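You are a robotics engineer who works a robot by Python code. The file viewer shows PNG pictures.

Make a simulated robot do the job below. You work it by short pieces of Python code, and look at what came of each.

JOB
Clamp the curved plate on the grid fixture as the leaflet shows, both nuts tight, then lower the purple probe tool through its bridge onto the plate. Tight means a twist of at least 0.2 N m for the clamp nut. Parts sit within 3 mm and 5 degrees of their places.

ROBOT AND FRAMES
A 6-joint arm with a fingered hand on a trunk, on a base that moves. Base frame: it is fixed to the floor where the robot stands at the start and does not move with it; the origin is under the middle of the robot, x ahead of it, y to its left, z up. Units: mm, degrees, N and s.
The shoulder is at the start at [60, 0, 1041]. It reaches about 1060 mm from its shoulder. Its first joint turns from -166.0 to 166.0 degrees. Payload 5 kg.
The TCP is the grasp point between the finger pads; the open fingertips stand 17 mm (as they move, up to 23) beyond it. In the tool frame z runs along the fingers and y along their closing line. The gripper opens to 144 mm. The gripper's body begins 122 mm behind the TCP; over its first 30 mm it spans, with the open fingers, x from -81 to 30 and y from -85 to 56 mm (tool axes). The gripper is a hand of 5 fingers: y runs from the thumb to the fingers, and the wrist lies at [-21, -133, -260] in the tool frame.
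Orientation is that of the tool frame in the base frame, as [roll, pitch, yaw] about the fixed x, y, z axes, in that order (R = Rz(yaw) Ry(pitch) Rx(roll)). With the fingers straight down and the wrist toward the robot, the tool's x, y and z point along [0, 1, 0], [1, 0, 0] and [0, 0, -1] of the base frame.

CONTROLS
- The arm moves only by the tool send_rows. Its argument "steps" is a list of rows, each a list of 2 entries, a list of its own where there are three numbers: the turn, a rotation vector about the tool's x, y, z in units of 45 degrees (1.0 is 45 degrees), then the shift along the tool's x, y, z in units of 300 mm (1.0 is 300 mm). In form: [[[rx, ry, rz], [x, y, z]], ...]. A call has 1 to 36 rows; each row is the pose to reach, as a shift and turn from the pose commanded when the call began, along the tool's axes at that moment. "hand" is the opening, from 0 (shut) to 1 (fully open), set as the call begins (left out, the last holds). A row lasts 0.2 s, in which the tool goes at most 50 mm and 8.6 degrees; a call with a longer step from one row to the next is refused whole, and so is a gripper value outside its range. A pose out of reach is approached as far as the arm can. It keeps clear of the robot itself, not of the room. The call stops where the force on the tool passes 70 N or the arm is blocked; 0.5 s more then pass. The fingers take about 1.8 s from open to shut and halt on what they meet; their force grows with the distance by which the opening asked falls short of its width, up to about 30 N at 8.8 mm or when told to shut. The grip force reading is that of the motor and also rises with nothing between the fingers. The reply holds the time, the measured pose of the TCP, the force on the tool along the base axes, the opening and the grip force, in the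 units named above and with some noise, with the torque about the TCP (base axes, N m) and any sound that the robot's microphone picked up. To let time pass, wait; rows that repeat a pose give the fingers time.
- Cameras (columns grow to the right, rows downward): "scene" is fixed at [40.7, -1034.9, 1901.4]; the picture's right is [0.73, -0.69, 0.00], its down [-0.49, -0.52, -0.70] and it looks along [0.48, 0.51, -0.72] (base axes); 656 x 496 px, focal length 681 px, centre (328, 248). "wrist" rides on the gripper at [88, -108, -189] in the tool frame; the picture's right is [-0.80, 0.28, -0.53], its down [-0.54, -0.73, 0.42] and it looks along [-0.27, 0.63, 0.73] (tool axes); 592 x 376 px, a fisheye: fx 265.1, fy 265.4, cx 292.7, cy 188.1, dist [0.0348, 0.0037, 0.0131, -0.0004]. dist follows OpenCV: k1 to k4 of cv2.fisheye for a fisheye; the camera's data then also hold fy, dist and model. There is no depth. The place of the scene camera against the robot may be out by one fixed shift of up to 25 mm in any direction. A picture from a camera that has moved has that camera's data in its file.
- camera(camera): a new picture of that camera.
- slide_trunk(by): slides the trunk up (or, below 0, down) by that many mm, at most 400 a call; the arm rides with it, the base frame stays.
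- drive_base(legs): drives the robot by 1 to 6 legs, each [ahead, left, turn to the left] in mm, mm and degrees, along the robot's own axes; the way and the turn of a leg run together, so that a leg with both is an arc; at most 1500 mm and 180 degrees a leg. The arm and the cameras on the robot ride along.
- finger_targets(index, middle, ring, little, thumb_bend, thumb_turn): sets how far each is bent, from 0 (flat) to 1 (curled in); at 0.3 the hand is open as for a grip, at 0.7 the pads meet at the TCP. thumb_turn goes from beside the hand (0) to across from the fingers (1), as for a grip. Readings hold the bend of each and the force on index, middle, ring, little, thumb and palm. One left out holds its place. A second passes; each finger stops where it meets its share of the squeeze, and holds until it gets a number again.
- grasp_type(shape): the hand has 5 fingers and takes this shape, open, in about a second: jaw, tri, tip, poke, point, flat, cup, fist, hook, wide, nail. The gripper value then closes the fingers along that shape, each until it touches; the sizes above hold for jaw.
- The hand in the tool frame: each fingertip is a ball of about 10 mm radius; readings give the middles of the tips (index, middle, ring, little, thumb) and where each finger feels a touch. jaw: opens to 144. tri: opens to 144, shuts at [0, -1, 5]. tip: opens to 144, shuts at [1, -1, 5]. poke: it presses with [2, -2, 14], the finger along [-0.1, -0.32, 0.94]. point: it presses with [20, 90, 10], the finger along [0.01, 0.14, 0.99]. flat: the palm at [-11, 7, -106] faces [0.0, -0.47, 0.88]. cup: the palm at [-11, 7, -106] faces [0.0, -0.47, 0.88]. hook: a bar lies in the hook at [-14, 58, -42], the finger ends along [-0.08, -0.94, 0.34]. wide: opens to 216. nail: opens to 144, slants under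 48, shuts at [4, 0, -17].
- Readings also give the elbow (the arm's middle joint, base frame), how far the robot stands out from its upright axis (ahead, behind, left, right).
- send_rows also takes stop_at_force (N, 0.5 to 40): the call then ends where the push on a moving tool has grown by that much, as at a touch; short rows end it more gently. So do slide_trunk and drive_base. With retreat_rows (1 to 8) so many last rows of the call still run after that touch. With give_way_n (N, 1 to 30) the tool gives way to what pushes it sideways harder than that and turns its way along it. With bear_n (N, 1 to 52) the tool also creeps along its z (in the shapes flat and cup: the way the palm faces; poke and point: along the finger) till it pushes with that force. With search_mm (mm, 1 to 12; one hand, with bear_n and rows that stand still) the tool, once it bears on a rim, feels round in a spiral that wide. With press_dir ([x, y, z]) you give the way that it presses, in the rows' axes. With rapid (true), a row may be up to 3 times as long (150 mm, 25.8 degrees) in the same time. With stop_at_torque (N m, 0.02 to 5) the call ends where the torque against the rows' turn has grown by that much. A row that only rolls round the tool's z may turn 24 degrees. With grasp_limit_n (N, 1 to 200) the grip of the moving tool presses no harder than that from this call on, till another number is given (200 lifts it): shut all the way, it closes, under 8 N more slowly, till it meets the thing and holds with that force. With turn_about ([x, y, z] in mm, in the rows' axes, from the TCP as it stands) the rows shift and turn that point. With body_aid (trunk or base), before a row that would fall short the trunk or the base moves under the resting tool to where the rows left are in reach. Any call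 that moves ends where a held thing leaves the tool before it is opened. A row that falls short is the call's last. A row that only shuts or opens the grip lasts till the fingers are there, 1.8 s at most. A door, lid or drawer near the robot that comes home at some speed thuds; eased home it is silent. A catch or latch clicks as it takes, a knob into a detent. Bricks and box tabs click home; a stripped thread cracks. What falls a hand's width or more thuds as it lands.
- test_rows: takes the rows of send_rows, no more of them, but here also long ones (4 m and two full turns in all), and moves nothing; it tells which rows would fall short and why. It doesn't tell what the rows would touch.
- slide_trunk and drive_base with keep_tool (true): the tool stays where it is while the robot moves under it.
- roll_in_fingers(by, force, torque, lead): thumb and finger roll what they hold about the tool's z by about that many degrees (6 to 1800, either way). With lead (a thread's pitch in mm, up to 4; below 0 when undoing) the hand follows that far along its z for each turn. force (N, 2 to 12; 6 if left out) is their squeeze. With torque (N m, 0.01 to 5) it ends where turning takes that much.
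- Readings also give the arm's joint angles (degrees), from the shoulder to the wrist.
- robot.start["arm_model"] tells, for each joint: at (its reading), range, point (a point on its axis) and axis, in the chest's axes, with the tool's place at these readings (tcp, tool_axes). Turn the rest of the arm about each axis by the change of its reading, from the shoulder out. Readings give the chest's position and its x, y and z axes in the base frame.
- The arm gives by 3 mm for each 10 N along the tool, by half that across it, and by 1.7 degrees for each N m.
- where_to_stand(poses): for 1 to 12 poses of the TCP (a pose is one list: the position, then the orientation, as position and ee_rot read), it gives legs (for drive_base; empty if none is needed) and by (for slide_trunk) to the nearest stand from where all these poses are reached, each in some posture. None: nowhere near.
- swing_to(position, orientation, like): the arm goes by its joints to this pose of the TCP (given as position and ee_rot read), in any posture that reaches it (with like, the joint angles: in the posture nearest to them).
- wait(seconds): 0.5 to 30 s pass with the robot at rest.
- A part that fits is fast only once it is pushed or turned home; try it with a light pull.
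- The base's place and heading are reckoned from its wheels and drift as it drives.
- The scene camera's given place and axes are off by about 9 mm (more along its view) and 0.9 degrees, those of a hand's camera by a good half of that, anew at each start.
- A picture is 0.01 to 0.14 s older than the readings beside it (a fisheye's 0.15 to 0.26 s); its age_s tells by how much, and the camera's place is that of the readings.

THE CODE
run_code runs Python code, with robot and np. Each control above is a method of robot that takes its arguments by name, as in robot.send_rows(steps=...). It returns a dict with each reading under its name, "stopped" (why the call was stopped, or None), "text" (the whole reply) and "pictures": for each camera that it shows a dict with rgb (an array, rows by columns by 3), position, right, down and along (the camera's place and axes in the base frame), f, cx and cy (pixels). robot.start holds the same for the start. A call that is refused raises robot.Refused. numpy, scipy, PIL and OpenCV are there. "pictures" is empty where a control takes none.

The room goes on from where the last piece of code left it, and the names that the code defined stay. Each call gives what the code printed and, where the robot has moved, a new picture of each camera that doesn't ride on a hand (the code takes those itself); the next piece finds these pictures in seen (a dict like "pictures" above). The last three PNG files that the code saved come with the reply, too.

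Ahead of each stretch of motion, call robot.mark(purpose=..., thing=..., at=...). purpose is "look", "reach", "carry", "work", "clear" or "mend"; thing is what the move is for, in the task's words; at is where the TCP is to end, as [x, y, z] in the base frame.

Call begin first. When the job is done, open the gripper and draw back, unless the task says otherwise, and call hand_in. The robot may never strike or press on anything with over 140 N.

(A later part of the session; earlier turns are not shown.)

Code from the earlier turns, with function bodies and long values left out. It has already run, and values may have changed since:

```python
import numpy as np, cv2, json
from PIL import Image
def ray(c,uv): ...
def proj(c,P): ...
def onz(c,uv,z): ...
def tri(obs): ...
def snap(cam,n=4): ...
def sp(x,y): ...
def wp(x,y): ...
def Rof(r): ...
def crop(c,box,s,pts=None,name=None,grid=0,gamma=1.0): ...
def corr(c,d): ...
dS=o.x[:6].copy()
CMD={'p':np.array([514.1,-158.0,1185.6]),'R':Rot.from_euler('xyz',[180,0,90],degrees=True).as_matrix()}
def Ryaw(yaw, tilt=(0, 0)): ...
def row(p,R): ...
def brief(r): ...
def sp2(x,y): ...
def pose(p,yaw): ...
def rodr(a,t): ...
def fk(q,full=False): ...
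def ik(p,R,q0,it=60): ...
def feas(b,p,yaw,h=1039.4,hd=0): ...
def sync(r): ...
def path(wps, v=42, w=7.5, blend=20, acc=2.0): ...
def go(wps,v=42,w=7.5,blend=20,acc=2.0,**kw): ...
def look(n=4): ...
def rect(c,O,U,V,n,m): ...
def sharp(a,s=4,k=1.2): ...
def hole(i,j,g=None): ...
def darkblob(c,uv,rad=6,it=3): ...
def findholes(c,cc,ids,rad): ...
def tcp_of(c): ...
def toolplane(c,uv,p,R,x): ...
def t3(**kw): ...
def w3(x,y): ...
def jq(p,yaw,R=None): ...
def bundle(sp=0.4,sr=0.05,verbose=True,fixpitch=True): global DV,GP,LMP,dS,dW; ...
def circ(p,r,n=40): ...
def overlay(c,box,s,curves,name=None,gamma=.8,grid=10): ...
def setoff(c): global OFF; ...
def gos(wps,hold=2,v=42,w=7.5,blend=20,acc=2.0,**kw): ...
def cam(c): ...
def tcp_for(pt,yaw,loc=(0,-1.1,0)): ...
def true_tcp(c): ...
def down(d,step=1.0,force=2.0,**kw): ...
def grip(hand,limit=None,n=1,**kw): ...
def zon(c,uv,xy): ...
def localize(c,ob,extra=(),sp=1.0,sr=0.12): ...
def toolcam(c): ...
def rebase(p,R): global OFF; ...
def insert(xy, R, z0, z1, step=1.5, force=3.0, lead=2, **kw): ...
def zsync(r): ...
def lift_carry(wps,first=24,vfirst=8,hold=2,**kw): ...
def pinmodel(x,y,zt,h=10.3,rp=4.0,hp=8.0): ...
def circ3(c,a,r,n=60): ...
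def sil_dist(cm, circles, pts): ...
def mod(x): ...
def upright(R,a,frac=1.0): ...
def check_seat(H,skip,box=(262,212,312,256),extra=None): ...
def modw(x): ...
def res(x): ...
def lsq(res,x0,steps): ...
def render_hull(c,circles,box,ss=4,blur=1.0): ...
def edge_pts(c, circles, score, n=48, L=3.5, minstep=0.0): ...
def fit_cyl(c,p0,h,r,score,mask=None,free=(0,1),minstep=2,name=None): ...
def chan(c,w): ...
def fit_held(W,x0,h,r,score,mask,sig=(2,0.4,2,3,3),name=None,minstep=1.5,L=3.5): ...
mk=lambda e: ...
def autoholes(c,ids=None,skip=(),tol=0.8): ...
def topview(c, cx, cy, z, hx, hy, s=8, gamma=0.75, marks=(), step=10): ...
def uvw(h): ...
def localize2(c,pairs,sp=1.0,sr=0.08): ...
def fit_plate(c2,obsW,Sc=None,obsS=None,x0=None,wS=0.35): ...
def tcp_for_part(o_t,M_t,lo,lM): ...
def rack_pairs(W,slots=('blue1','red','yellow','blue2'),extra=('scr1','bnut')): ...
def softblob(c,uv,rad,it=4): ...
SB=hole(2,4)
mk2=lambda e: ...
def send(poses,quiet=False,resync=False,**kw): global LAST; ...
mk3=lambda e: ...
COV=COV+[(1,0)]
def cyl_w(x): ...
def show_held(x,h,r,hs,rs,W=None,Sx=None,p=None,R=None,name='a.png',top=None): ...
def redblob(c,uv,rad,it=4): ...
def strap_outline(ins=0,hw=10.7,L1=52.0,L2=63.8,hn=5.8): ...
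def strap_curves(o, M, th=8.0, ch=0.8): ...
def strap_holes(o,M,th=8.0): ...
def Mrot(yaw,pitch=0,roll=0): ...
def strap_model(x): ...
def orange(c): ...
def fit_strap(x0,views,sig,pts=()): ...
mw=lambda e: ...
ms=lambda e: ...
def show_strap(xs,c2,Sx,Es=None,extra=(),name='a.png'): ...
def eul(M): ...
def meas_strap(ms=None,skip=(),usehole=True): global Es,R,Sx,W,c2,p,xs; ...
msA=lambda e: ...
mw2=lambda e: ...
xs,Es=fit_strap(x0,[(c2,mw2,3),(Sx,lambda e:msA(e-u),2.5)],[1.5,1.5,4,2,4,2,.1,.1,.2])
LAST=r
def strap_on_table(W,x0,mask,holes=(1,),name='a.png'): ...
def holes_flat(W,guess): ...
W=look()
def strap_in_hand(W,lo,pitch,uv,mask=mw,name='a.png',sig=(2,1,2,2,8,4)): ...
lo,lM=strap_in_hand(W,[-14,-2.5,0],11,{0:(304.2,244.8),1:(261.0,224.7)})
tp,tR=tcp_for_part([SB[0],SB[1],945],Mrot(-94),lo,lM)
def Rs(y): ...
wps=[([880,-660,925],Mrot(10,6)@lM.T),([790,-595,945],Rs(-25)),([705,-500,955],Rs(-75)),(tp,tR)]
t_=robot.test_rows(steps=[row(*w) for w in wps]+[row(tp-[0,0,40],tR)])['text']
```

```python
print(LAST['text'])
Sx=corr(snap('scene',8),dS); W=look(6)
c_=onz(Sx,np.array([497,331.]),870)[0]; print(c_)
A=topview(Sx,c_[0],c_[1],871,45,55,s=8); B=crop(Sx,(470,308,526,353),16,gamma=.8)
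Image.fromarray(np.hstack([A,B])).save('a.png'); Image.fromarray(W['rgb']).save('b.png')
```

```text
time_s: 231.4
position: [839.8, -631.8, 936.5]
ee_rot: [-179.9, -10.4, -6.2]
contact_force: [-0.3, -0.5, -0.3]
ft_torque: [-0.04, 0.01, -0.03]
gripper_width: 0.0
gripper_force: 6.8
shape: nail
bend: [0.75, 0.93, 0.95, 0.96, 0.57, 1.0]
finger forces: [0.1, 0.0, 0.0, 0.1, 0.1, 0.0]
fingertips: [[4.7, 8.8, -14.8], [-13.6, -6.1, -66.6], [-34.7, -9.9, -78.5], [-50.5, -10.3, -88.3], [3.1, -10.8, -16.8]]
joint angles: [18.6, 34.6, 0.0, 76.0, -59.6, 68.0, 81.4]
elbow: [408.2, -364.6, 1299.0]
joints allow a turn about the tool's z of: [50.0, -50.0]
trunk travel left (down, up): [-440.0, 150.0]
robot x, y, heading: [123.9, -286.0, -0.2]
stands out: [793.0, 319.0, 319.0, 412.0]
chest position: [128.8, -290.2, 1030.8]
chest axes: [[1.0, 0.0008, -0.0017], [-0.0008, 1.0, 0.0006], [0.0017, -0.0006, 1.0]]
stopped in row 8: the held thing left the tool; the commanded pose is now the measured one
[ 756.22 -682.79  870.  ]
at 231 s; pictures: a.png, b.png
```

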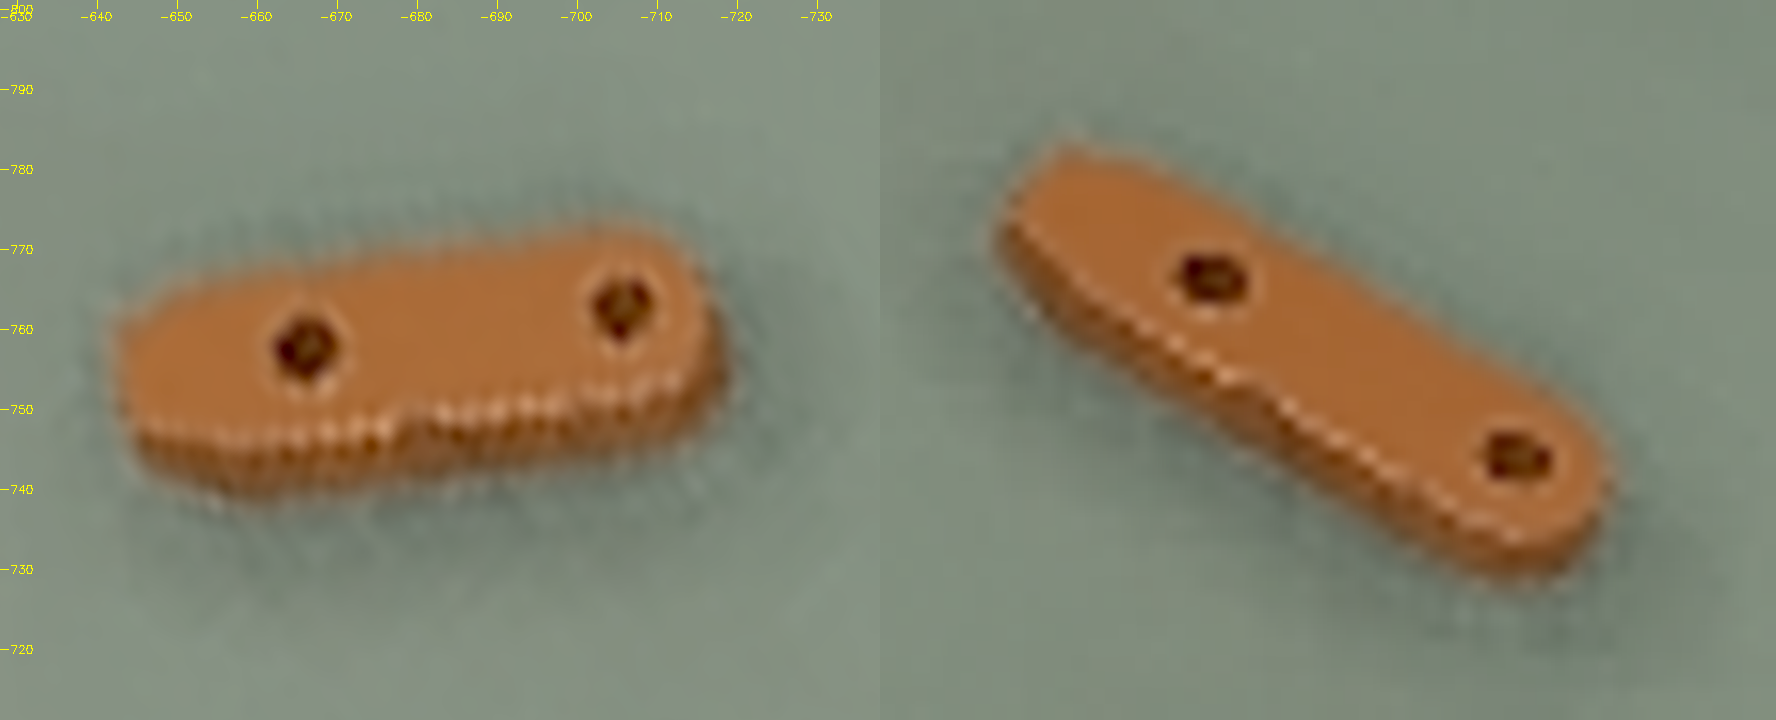

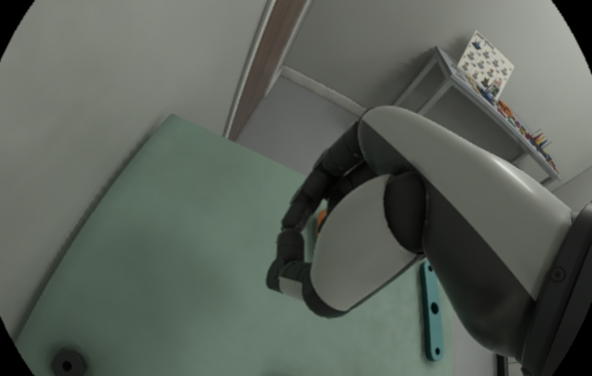

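```python
sB=np.array([onz(Sx,redblob(Sx,proj(Sx,q_)[0],3.2),869.7)[0] for q_ in ([762.7,-705.7,871],[757.7,-666.2,871])]); print(sB)
dN=sB[1]-sB[0]; dN/=np.linalg.norm(dN); yw=np.degrees(np.arctan2(dN[1],dN[0]))
PL=np.array([3.4,-2.2,0]); gp=sB[1]-13.5*dN; tg=tcp_for([gp[0],gp[1],884],yw,PL)
print(yw,tg,jq(tg,yw),jq([674,-438,905],86))
robot.mark(purpose='mend',thing='second orange strap',at=[tg[0],tg[1],855])
gos([([tg[0]+8,tg[1]+5,915],Ryaw(yw-8)),(tg,Ryaw(yw))],blend=20,hand=0.24,w=8)
W=look(8); cc=cam(W); p,R=true_tcp(cc); print(p)
Image.fromarray(W['rgb']).save('b.png')
overlay(cc,(220,190,320,300),9,[circ(sB[0],4),circ(sB[1],4.7)],'a.png',.7)
```

```text
[[ 763.52 -705.18  869.7 ]
 [ 758.33 -665.67  869.7 ]]
97.48703612355682 [ 762.71 -682.14  884.  ] (array([ 44.04,  35.76,  81.29,  26.88,  53.46, -90.49]), np.float64(0.0)) (array([ 24.56,   0.12, 127.62,  30.23,  24.16, -57.29]), np.float64(0.0))
{'stopped': None, 'time_s': 235.2, 'position': [763.8, -682.8, 884.4], 'ee_rot': [-179.8, 0.2, 97.8], 'contact_force': [0.0, -0.2, 0.8], 'ft_torque': [0.01, -0.01, 0.01], 'gripper_width': 35.0, 'gripper_force': 0.0, 'finger forces': [0.0, 0.0, 0.0, 0.1, 0.0, 0.0], 'joint angles': [44.0, 35.3, 0.0, 81.7, 26.8, 53.4, -90.7]}
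[ 762.94 -682.93  883.54]
at 235 s; pictures: scene, b.png, a.png
```

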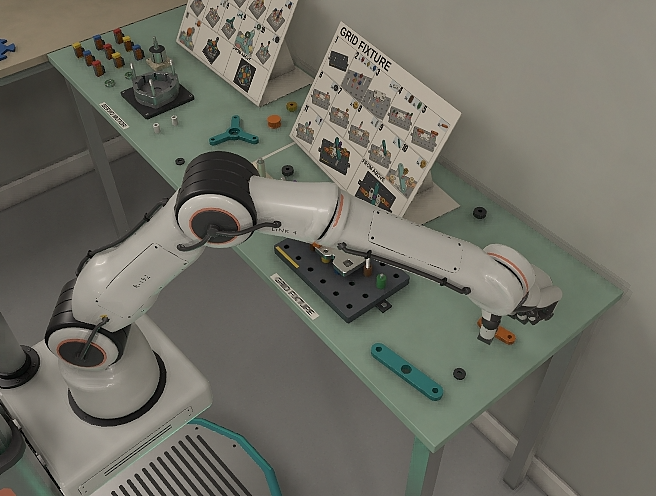

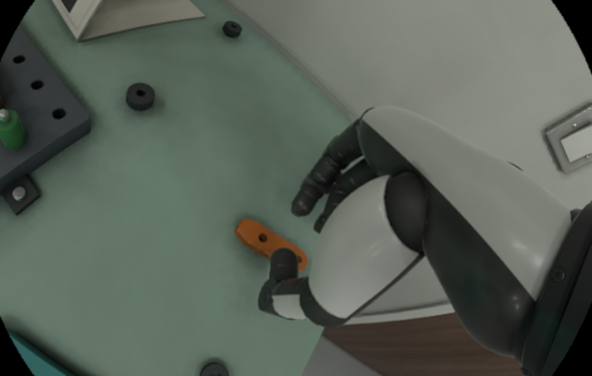

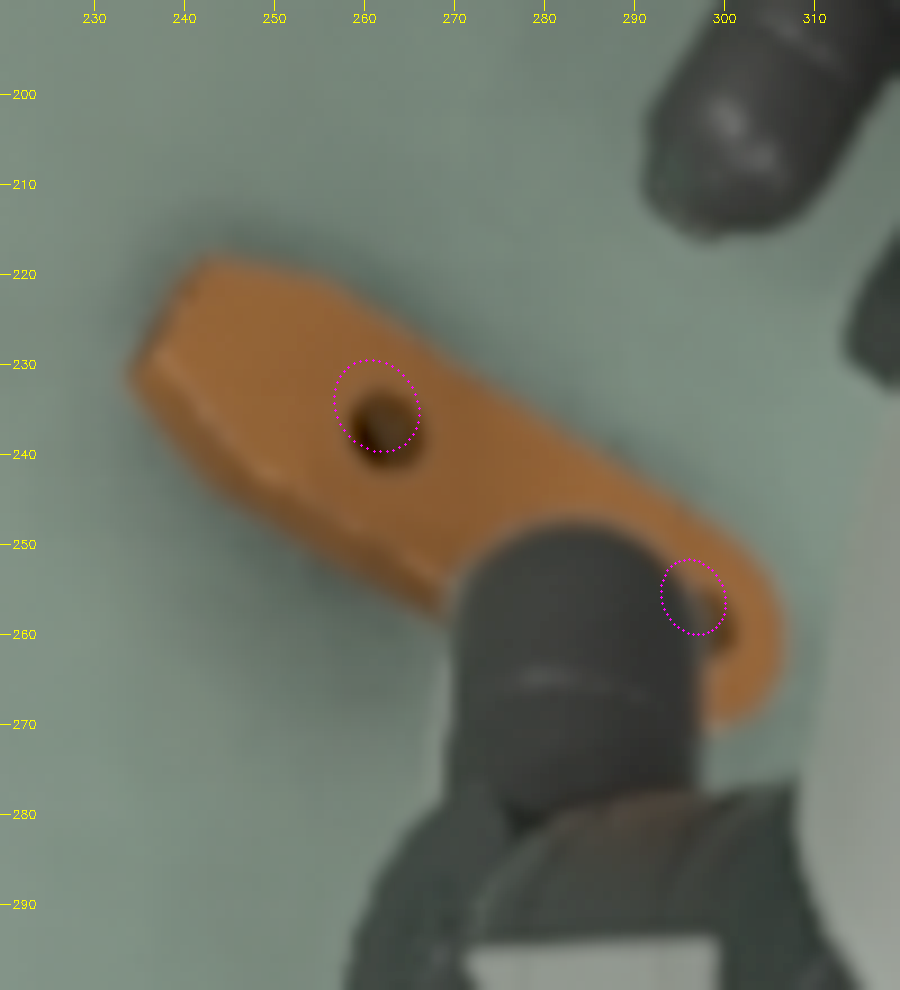

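```python
xs,hs,p,R=strap_on_table(W,[sB[1][0]-2,sB[1][1]-2,860,yw-180,0,0,10.3,10.9,64.3],lambda e:not(266<e[0]<299.5 and e[1]>246),holes=(0,))
o=autoholes(W,skip=COV); print(o.keys())
```

```text
strap [ 758.2  -668.82  856.9   -83.12    0.03   -0.03   10.82   10.95   64.01] rms 0.2136139389476407
holes in tool [[ 14.68  -2.78  17.07]
 [-25.32  -3.42  17.22]] tcp [ 762.94 -682.93  883.54] OFF [ 0.23 -0.78 -0.46]
dict_keys([(3, 3), (3, 4), (3, 5)])
at 235 s; pictures: a.png
```

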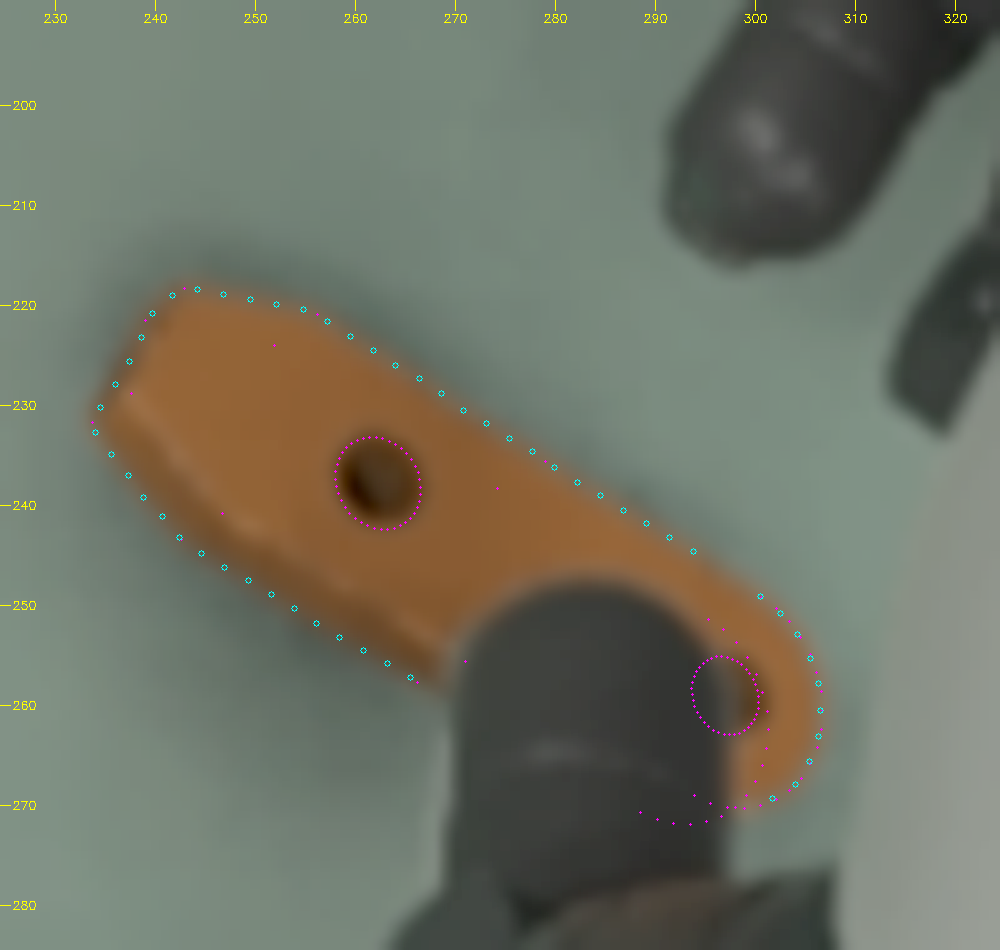

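```python
rebase(p,R)
Rn=Ryaw(xs[3]+180); tg=hs[0]-Rn@np.array([16.9,-2.4,-12.0])
gos([(tg+[0,0,14],Rn),(tg,Rn)],v=8,blend=5,hold=0,stop_at_force=3)
r=send([(CMD['p'].copy(),CMD['R'])]*5,bear_n=3); print(r['text'])
W=look(8)
xs2,hs2,p,R=strap_on_table(W,list(xs),lambda e:e[0]<311 and not(266<e[0]<299.5 and e[1]>244),holes=(0,))
```

```text
{'stopped': None, 'time_s': 237.0, 'position': [763.4, -685.2, 854.8], 'ee_rot': [-179.8, -0.2, 96.8], 'contact_force': [0.3, 0.8, 0.8], 'ft_torque': [0.01, -0.06, 0.03], 'gripper_width': 35.0, 'gripper_force': 0.0, 'finger forces': [0.6, 0.1, 0.0, 0.0, 0.0, 0.0], 'joint angles': [44.0, 37.3, 0.0, 82.8, 29.5, 50.2, -91.5]}
{'stopped': None, 'time_s': 238.4, 'position': [763.1, -684.9, 855.3], 'ee_rot': [180.0, 0.1, 96.8], 'contact_force': [-0.1, 0.6, 5.0], 'ft_torque': [0.04, -0.14, 0.03], 'gripper_width': 33.7, 'gripper_force': 0.0, 'finger forces': [4.4, 0.1, 0.0, 0.0, 0.0, 0.1], 'joint angles': [44.0, 37.3, 0.0, 83.0, 29.9, 50.1, -91.8]}
time_s: 238.4
position: [763.1, -684.9, 855.3]
ee_rot: [180.0, 0.1, 96.8]
contact_force: [-0.1, 0.6, 5.0]
mean force: [-0.16, 0.36, 2.78]
ft_torque: [0.04, -0.14, 0.03]
gripper_width: 33.7
gripper_force: 0.0
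shape: nail
bend: [0.71, 0.93, 0.95, 0.96, 0.48, 1.0]
finger forces: [4.4, 0.1, 0.0, 0.0, 0.0, 0.1]
fingertips: [[3.6, 27.3, -15.9], [-12.3, -6.2, -66.4], [-34.7, -9.9, -78.5], [-51.2, -12.4, -88.1], [3.6, -28.3, -17.7]]
touch: [[8.2, 22.7, -5.0], -, -, -, -]
joint angles: [44.0, 37.3, 0.0, 83.0, 29.9, 50.1, -91.8]
elbow: [363.3, -457.8, 1287.5]
joints allow a turn about the tool's z of: [30.0, -60.0]
trunk travel left (down, up): [-440.0, 150.0]
robot x, y, heading: [123.9, -285.9, -0.2]
stands out: [719.0, 319.0, 319.0, 492.0]
chest position: [127.9, -291.5, 1030.7]
chest axes: [[1.0, 0.0007, -0.0008], [-0.0007, 1.0, 0.0007], [0.0008, -0.0007, 1.0]]
strap [ 759.17 -667.69  858.25  -82.84    0.04   -0.06   11.3    10.92   63.98] rms 0.1942530212563246
holes in tool [[ 16.77  -2.16 -13.34]
 [-23.22  -1.82 -13.32]] tcp [ 763.28 -684.11  854.91] OFF [0.67 1.21 0.5 ]
at 238 s; pictures: scene, a.png
```

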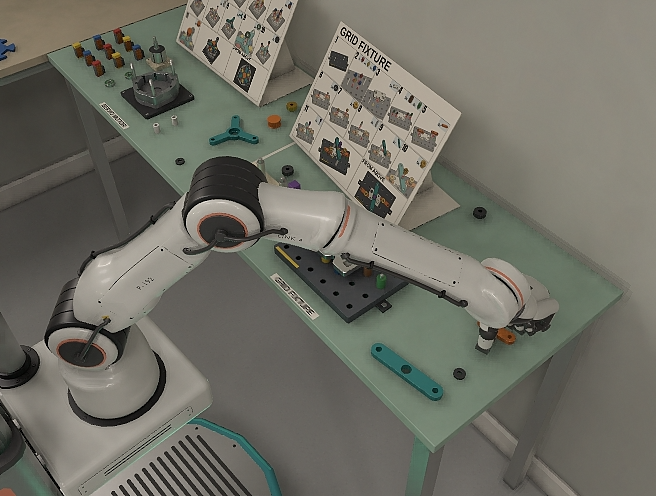

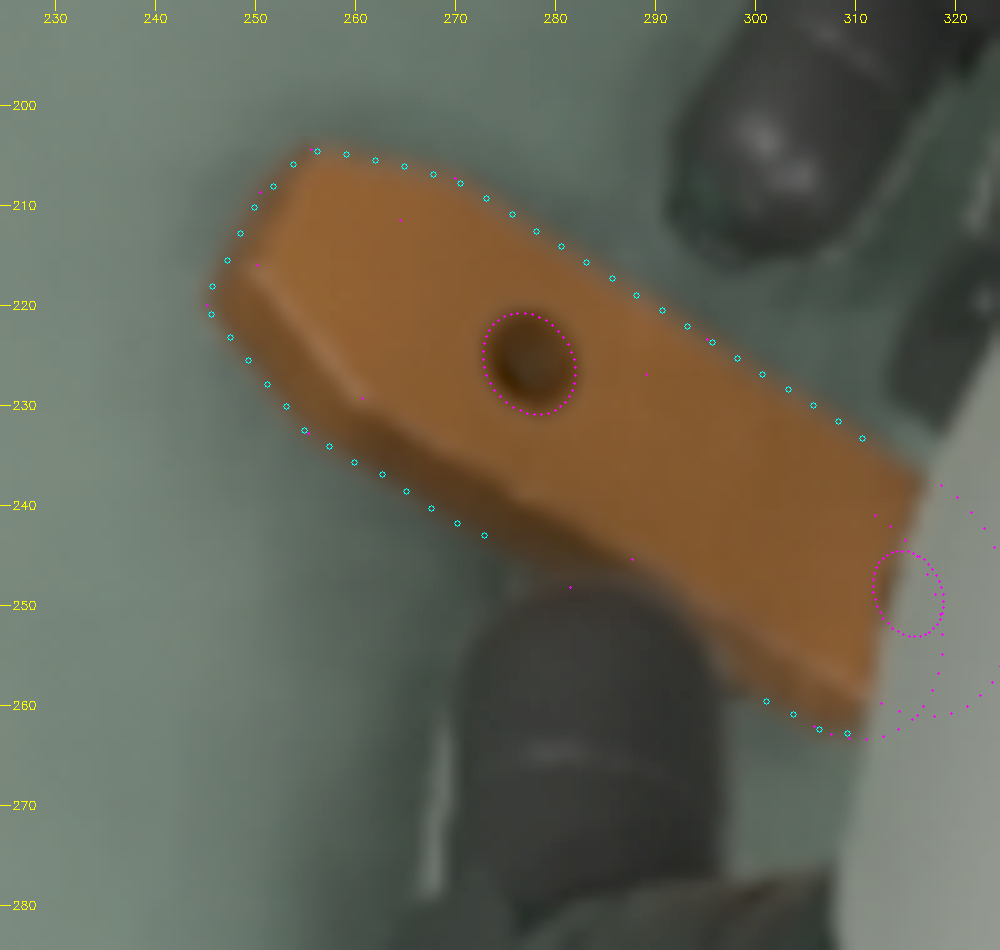

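```python
rebase(p,R)
r=send([(CMD['p'].copy(),CMD['R'])]*9,hand=0,grasp_limit_n=5,bear_n=3); print(r['fingertips'][0],r['fingertips'][4],r['touch'])
W0=look(4)
if r['finger forces'][4]>2:
    p0=CMD['p'].copy()
    r=send([(p0+[0,0,z],CMD['R']) for z in (4,12,20,20)])
    print(r['fingertips'][0],r['fingertips'][4],r.get('touch'))
W=look(6)
cv=[circ([16.8,-2,-13.3],4.3),circ([-23.2,-2,-13.3],3.8)]
Image.fromarray(np.hstack([overlay(toolcam(w),(235,190,325,280),9,cv,None,.6) for w in (W0,W)])).save('a.png')
```

```text
{'stopped': None, 'time_s': 241.9, 'position': [762.8, -684.8, 854.5], 'ee_rot': [180.0, 0.0, 96.8], 'contact_force': [0.5, 0.8, 2.4], 'ft_torque': [0.01, -0.01, 0.02], 'gripper_width': 17.0, 'gripper_force': 5.1, 'finger forces': [5.8, 0.1, 0.1, 0.0, 5.3, 0.0], 'joint angles': [44.1, 37.3, 0.0, 83.0, 30.1, 50.0, -92.0]}
[4.7, 15.4, -16.9] [3.3, -23.1, -18.5] [[5.7, 8.0, -13.3], None, None, None, [2.6, -14.3, -17.1]]
{'stopped': None, 'time_s': 243.1, 'position': [762.9, -685.2, 871.9], 'ee_rot': [-179.9, 0.0, 96.8], 'contact_force': [-0.4, -0.1, -1.1], 'ft_torque': [-0.03, -0.03, -0.01], 'gripper_width': 16.3, 'gripper_force': 4.5, 'finger forces': [3.7, 0.0, 0.0, 0.0, 3.6, 0.1], 'joint angles': [44.1, 36.1, 0.0, 82.3, 28.1, 51.8, -90.5]}
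[4.7, 16.8, -15.3] [3.3, -23.1, -18.5] [[4.4, 8.6, -16.2], None, None, None, [3.6, -14.1, -16.3]]
at 243 s; pictures: scene, a.png
```

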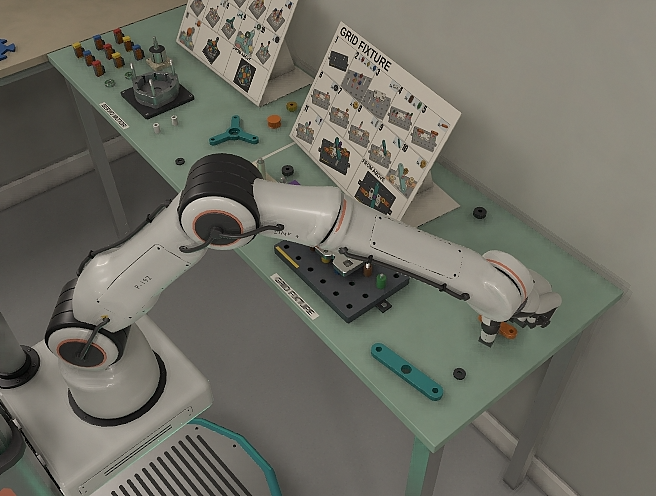

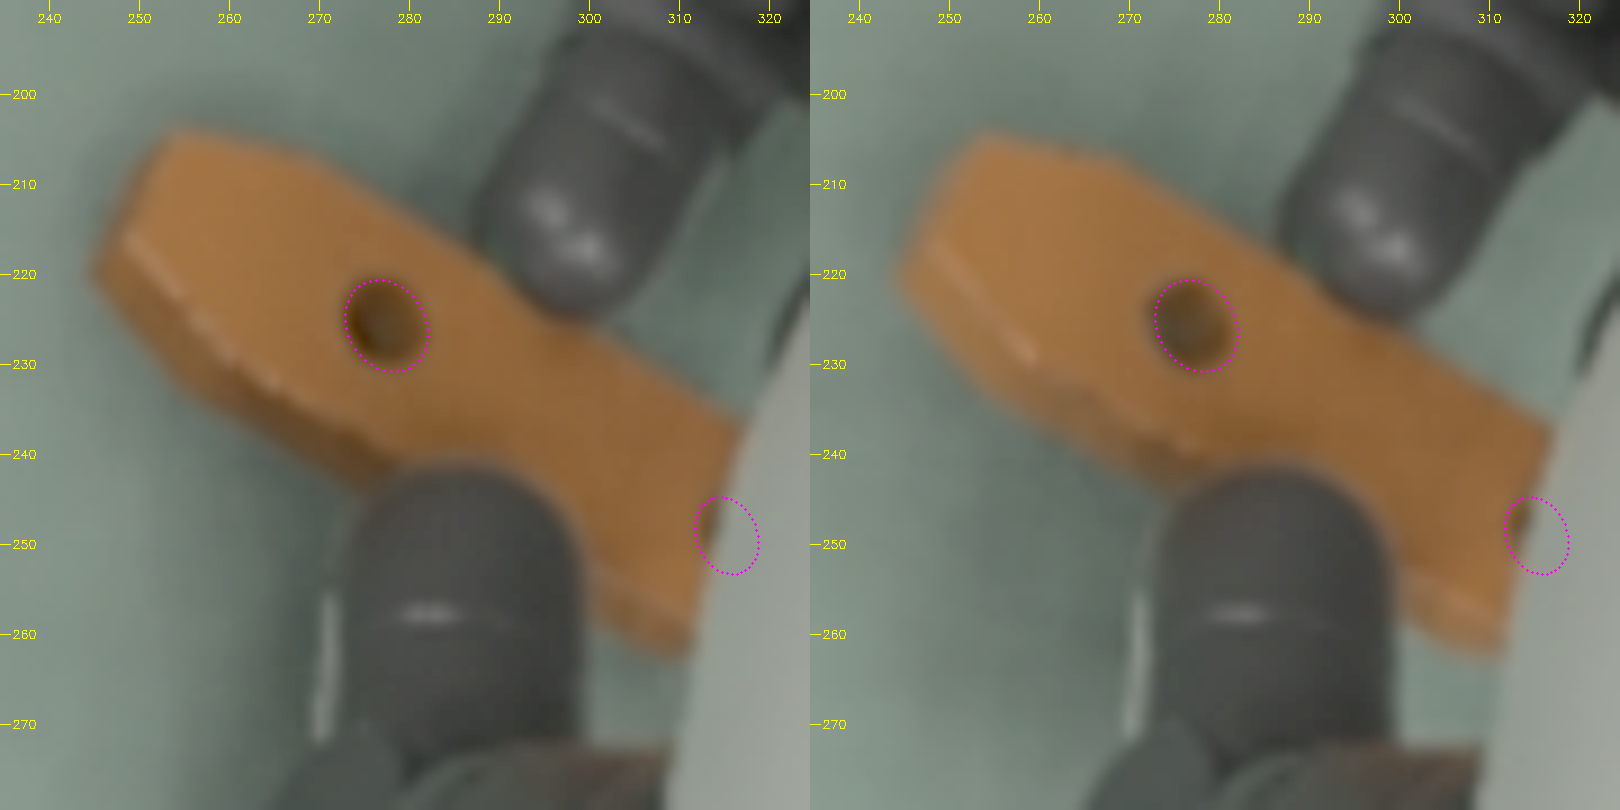

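```python
lo=np.array([16.9,-2.6,-4.0]); lM=Ryaw(96.8).T@Mrot(-82.9)
tp,tR=tcp_for_part([SB[0],SB[1],943],Mrot(-94),lo,lM)
robot.mark(purpose='carry',thing='second orange strap',at=[tp[0],tp[1],902])
p0=CMD['p'].copy()
gos([([p0[0]-20,p0[1]+50,935],Ryaw(94)),([tp[0]+12,tp[1]-45,948],tR),(tp,tR)],v=32,blend=25,acc=2.5,hand=0,grasp_limit_n=8)
print(LAST.get('touch'),LAST['fingertips'][0],LAST['fingertips'][4])
W=look(6); o=autoholes(W,skip=COV); c2,p,R=localize(W,o,sp=1.5,sr=.2)
Sx=corr(snap('scene',6),dS)
Image.fromarray(W['rgb']).save('b.png')
x0=np.r_[p+R@lo,eul(R@lM),10.8,10.9,64.1]; print(x0)
show_strap(x0,c2,Sx,None,[circ(SB+[0,0,55],4),circ(hole(2,5)+[0,0,33],3)])
```

```text
{'stopped': None, 'time_s': 246.6, 'position': [675.0, -442.5, 933.6], 'ee_rot': [-179.8, -0.1, 86.0], 'contact_force': [0.4, -0.3, -1.6], 'ft_torque': [0.04, 0.01, -0.01], 'gripper_width': 14.7, 'gripper_force': 8.1, 'finger forces': [6.6, 0.0, 0.1, 0.0, 6.3, 0.0], 'joint angles': [25.1, -2.3, 0.0, 125.3, 23.2, 29.1, -52.5]}
[[2.5, 8.2, -14.1], None, None, None, [3.0, -14.6, -15.4]] [4.7, 16.8, -15.3] [3.3, -23.1, -18.5]
loc n 13 rms 0.13 corr [-2.11 -2.03 -2.44 -0.2  -0.15  0.07] tcp [ 674.99 -440.4   935.46] OFF [-1.04  1.46 -3.54] rot [ 0.23  0.07 -0.33]
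[ 673.58 -423.37  939.49  -93.67    0.08   -0.23   10.8    10.9    64.1 ]
at 247 s; pictures: scene, b.png, a.png
```

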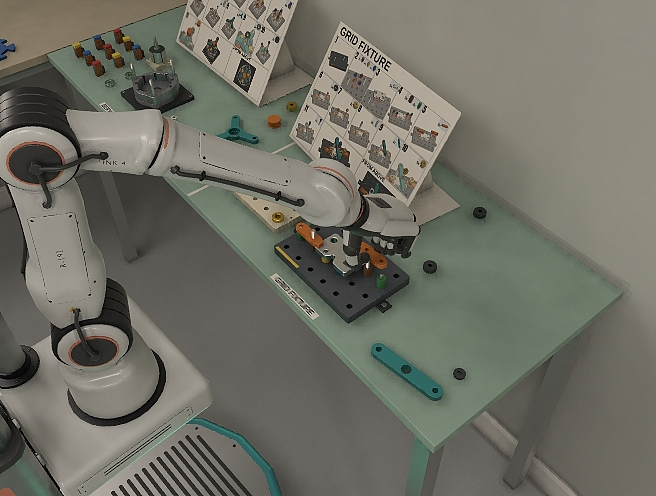

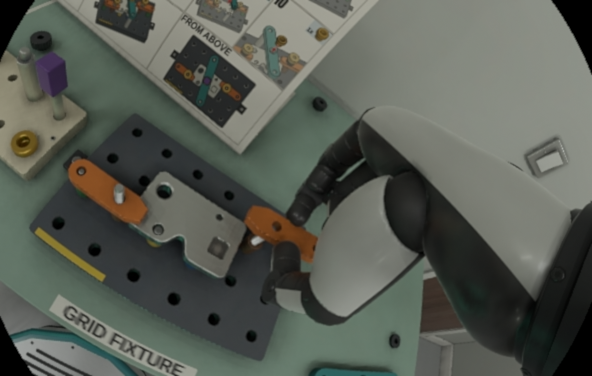

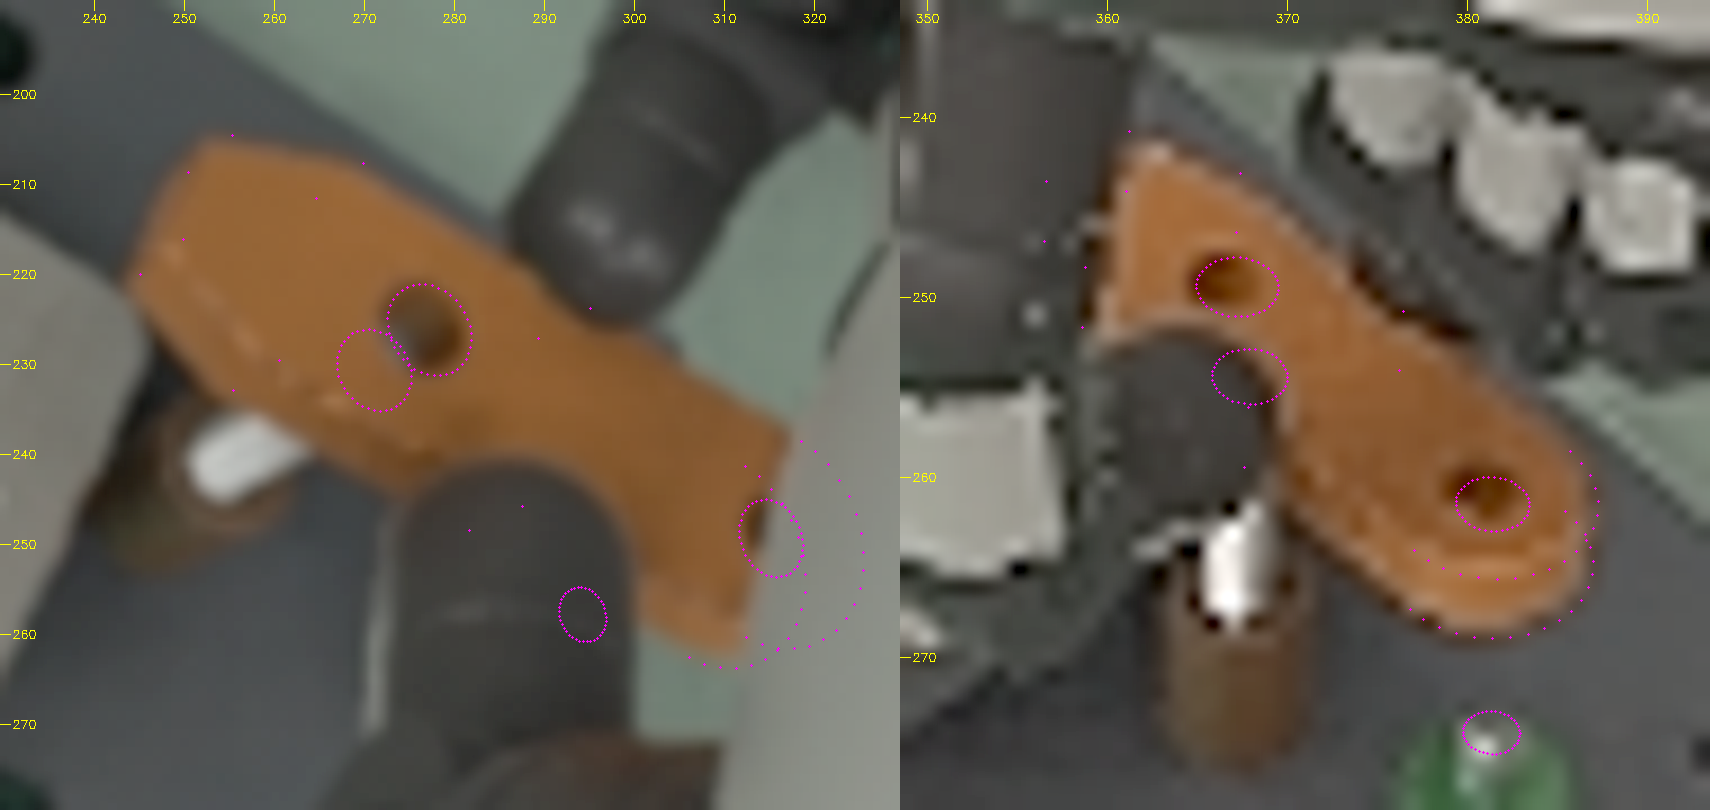

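```python
msB=lambda e:e[0]>5 and not (e[0]<14 and e[1]<4) or (-5<e[0]<4 and e[1]<-2)
mwB=lambda e:e[0]<311 and not(270<e[0]<303 and e[1]>238) and not (283<e[0]<302 and e[1]<232)
def meas_B(look_=True,sceneholes=(0,1),wh=True):
    global W,c2,p,R,Sx,xs,Es
    if look_:
        W=look(6); o=autoholes(W,skip=COV); c2,p,R=localize(W,o,sp=1.5,sr=.2); Sx=corr(snap('scene',6),dS)
    x0=np.r_[p+R@lo,eul(R@lM),10.8,10.9,64.1]; cs,hs=strap_model(x0)
    pts=[(c2,0,redblob(W,proj(c2,hs[0])[0],6.5),.25)] if wh else []
    pts+=[(Sx,k,redblob(Sx,proj(Sx,hs[k])[0],2.8),.25) for k in sceneholes]
    pts=[q for q in pts if q[2] is not None]; print([q[2] for q in pts])
    u=proj(Sx,hs[0])[0]
    xs,Es=fit_strap(x0,[(c2,mwB,3.5),(Sx,lambda e:msB(e-u),2.5)],[1.5,1.5,1.5,2,4,2,.3,.1,.2],pts)
    print('pred',x0[:6],'tool',R.T@(xs[:3]-p))
    show_strap(xs,c2,Sx,Es,[circ(SB+[0,0,55],4),circ(hole(2,5)+[0,0,33],3)])
meas_B(False); print(SB)
```

```text
[array([276.5, 226.3]), array([366.3 , 249.13]), array([380.71, 260.62])]
strap [ 672.29 -422.23  940.23  -92.22   -0.63   -0.49   11.03   10.84   64.11] rms 0.2068063371199112
pred [ 673.58 -423.37  939.49  -93.67    0.08   -0.23] tool [17.95 -3.96 -4.74]
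[ 674.7  -424.81  880.4 ]
at 247 s; pictures: a.png
```

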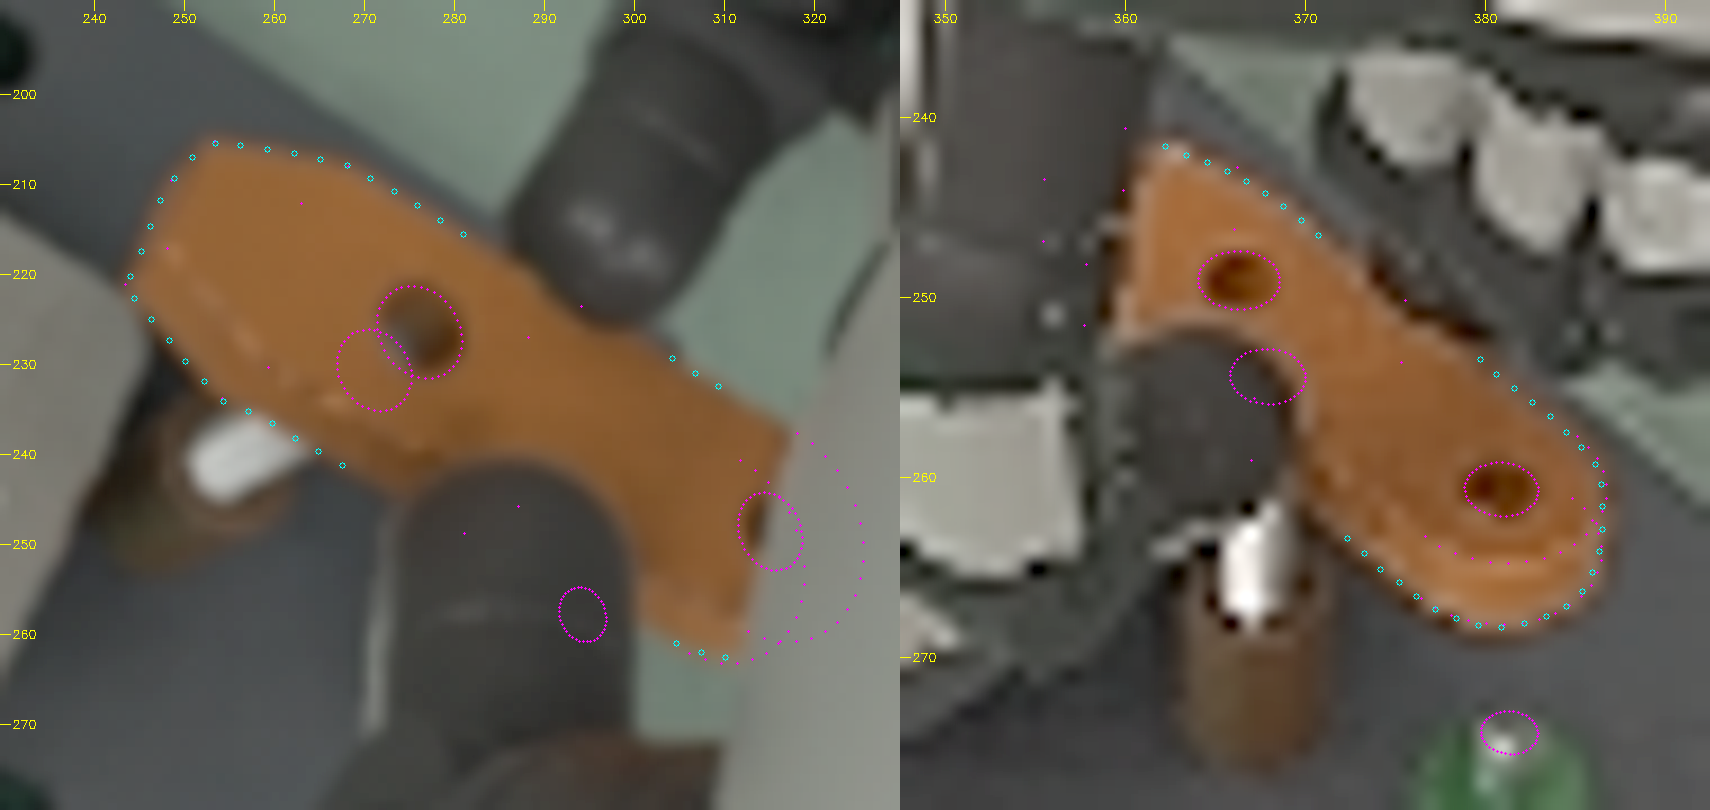

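```python
rebase(p,R)
lo=R.T@(xs[:3]-p); lM=R.T@Mrot(xs[3],-0.3,-0.2)
tp,tR=tcp_for_part([SB[0]-0.7,SB[1]+0.2,938.2],Mrot(-93.9),lo,lM)
gos([(tp,tR)],v=4,w=2,hold=2,stop_at_force=3)
meas_B()
```

```text
{'stopped': None, 'time_s': 247.8, 'position': [675.9, -444.8, 933.9], 'ee_rot': [179.9, -0.5, 84.3], 'contact_force': [0.2, -0.3, -0.8], 'ft_torque': [-0.04, -0.01, 0.0], 'gripper_width': 14.7, 'gripper_force': 7.9, 'finger forces': [6.7, 0.0, 0.1, 0.1, 6.5, 0.0], 'joint angles': [25.1, -2.2, 0.0, 125.4, 23.2, 28.2, -50.7]}
loc n 14 rms 0.14 corr [ 0.03 -0.74  0.05 -0.16 -0.09 -0.09] tcp [ 676.95 -444.11  933.65] OFF [ 0.77 -1.28  0.3 ] rot [-0.03  0.03 -0.15]
[array([276.39, 226.34]), array([368.3 , 249.91]), array([382.38, 261.73])]
strap [ 674.15 -425.46  939.61  -93.6    -0.07   -0.47   10.9    10.8    64.05] rms 0.20934804275366645
pred [ 674.72 -425.9   938.51  -93.75    0.03    0.03] tool [18.34 -4.58 -5.83]
at 248 s; pictures: scene, a.png
```

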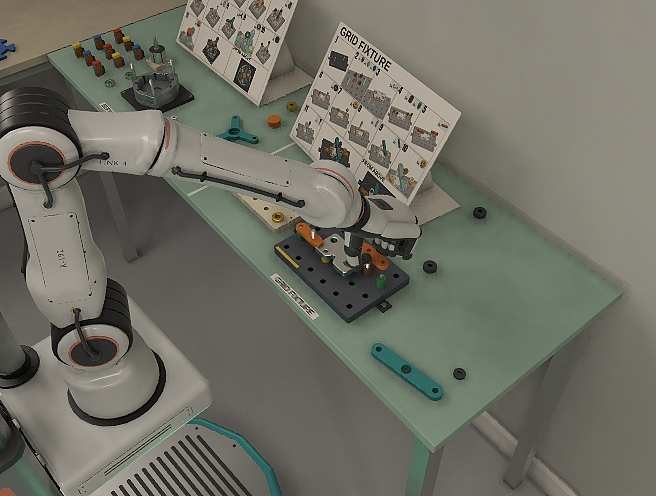

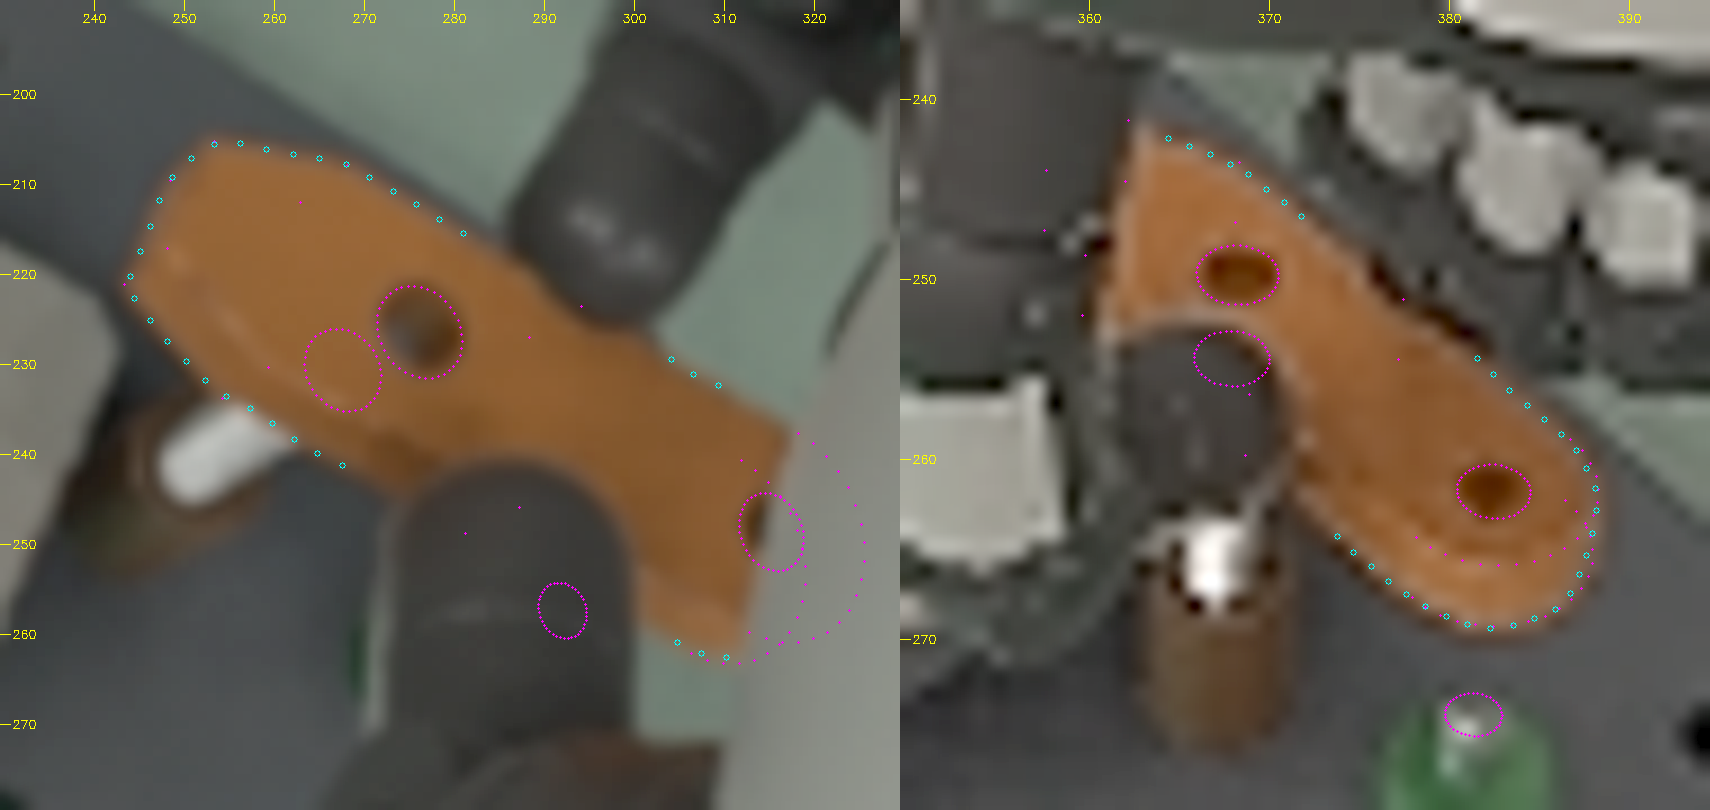

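```python
rebase(p,R)
lo=np.array([18.0,-4.1,-5.0])
r=insert(p[:2]+np.array([-0.2,1.0]),R,p[2]-0.7,p[2]-9,step=1.4,force=2.5,lead=1)
meas_B(sceneholes=(1,),wh=False)
```

```text
{'stopped': None, 'time_s': 249.7, 'position': [676.7, -443.1, 925.5], 'ee_rot': [179.9, -0.5, 84.3], 'contact_force': [0.2, -1.6, -0.7], 'ft_torque': [0.03, 0.02, -0.02], 'gripper_width': 14.7, 'gripper_force': 7.8, 'finger forces': [7.6, 0.1, 0.0, 0.0, 6.0, 0.1], 'joint angles': [24.9, -1.7, 0.0, 126.2, 24.7, 26.9, -51.5]}
tips [4.7, 16.8, -15.3] [3.1, -21.3, -17.8] [[2.9, 7.9, -13.4], None, None, None, [3.2, -14.4, -14.6]]
loc n 13 rms 0.12 corr [ 1.26 -0.69 -0.47 -0.07 -0.13 -0.12] tcp [ 676.34 -442.93  926.05] OFF [-0.41  0.18  1.4 ] rot [-0.    0.02  0.02]
[array([381.31, 264.2 ])]
strap [ 674.39 -424.39  931.64  -95.73   -0.86   -0.08   10.87   10.85   63.94] rms 0.20502166531424246
pred [ 673.99 -424.66  931.18  -93.77    0.05    0.04] tool [18.3  -3.72 -5.46]
at 250 s; pictures: scene, a.png
```

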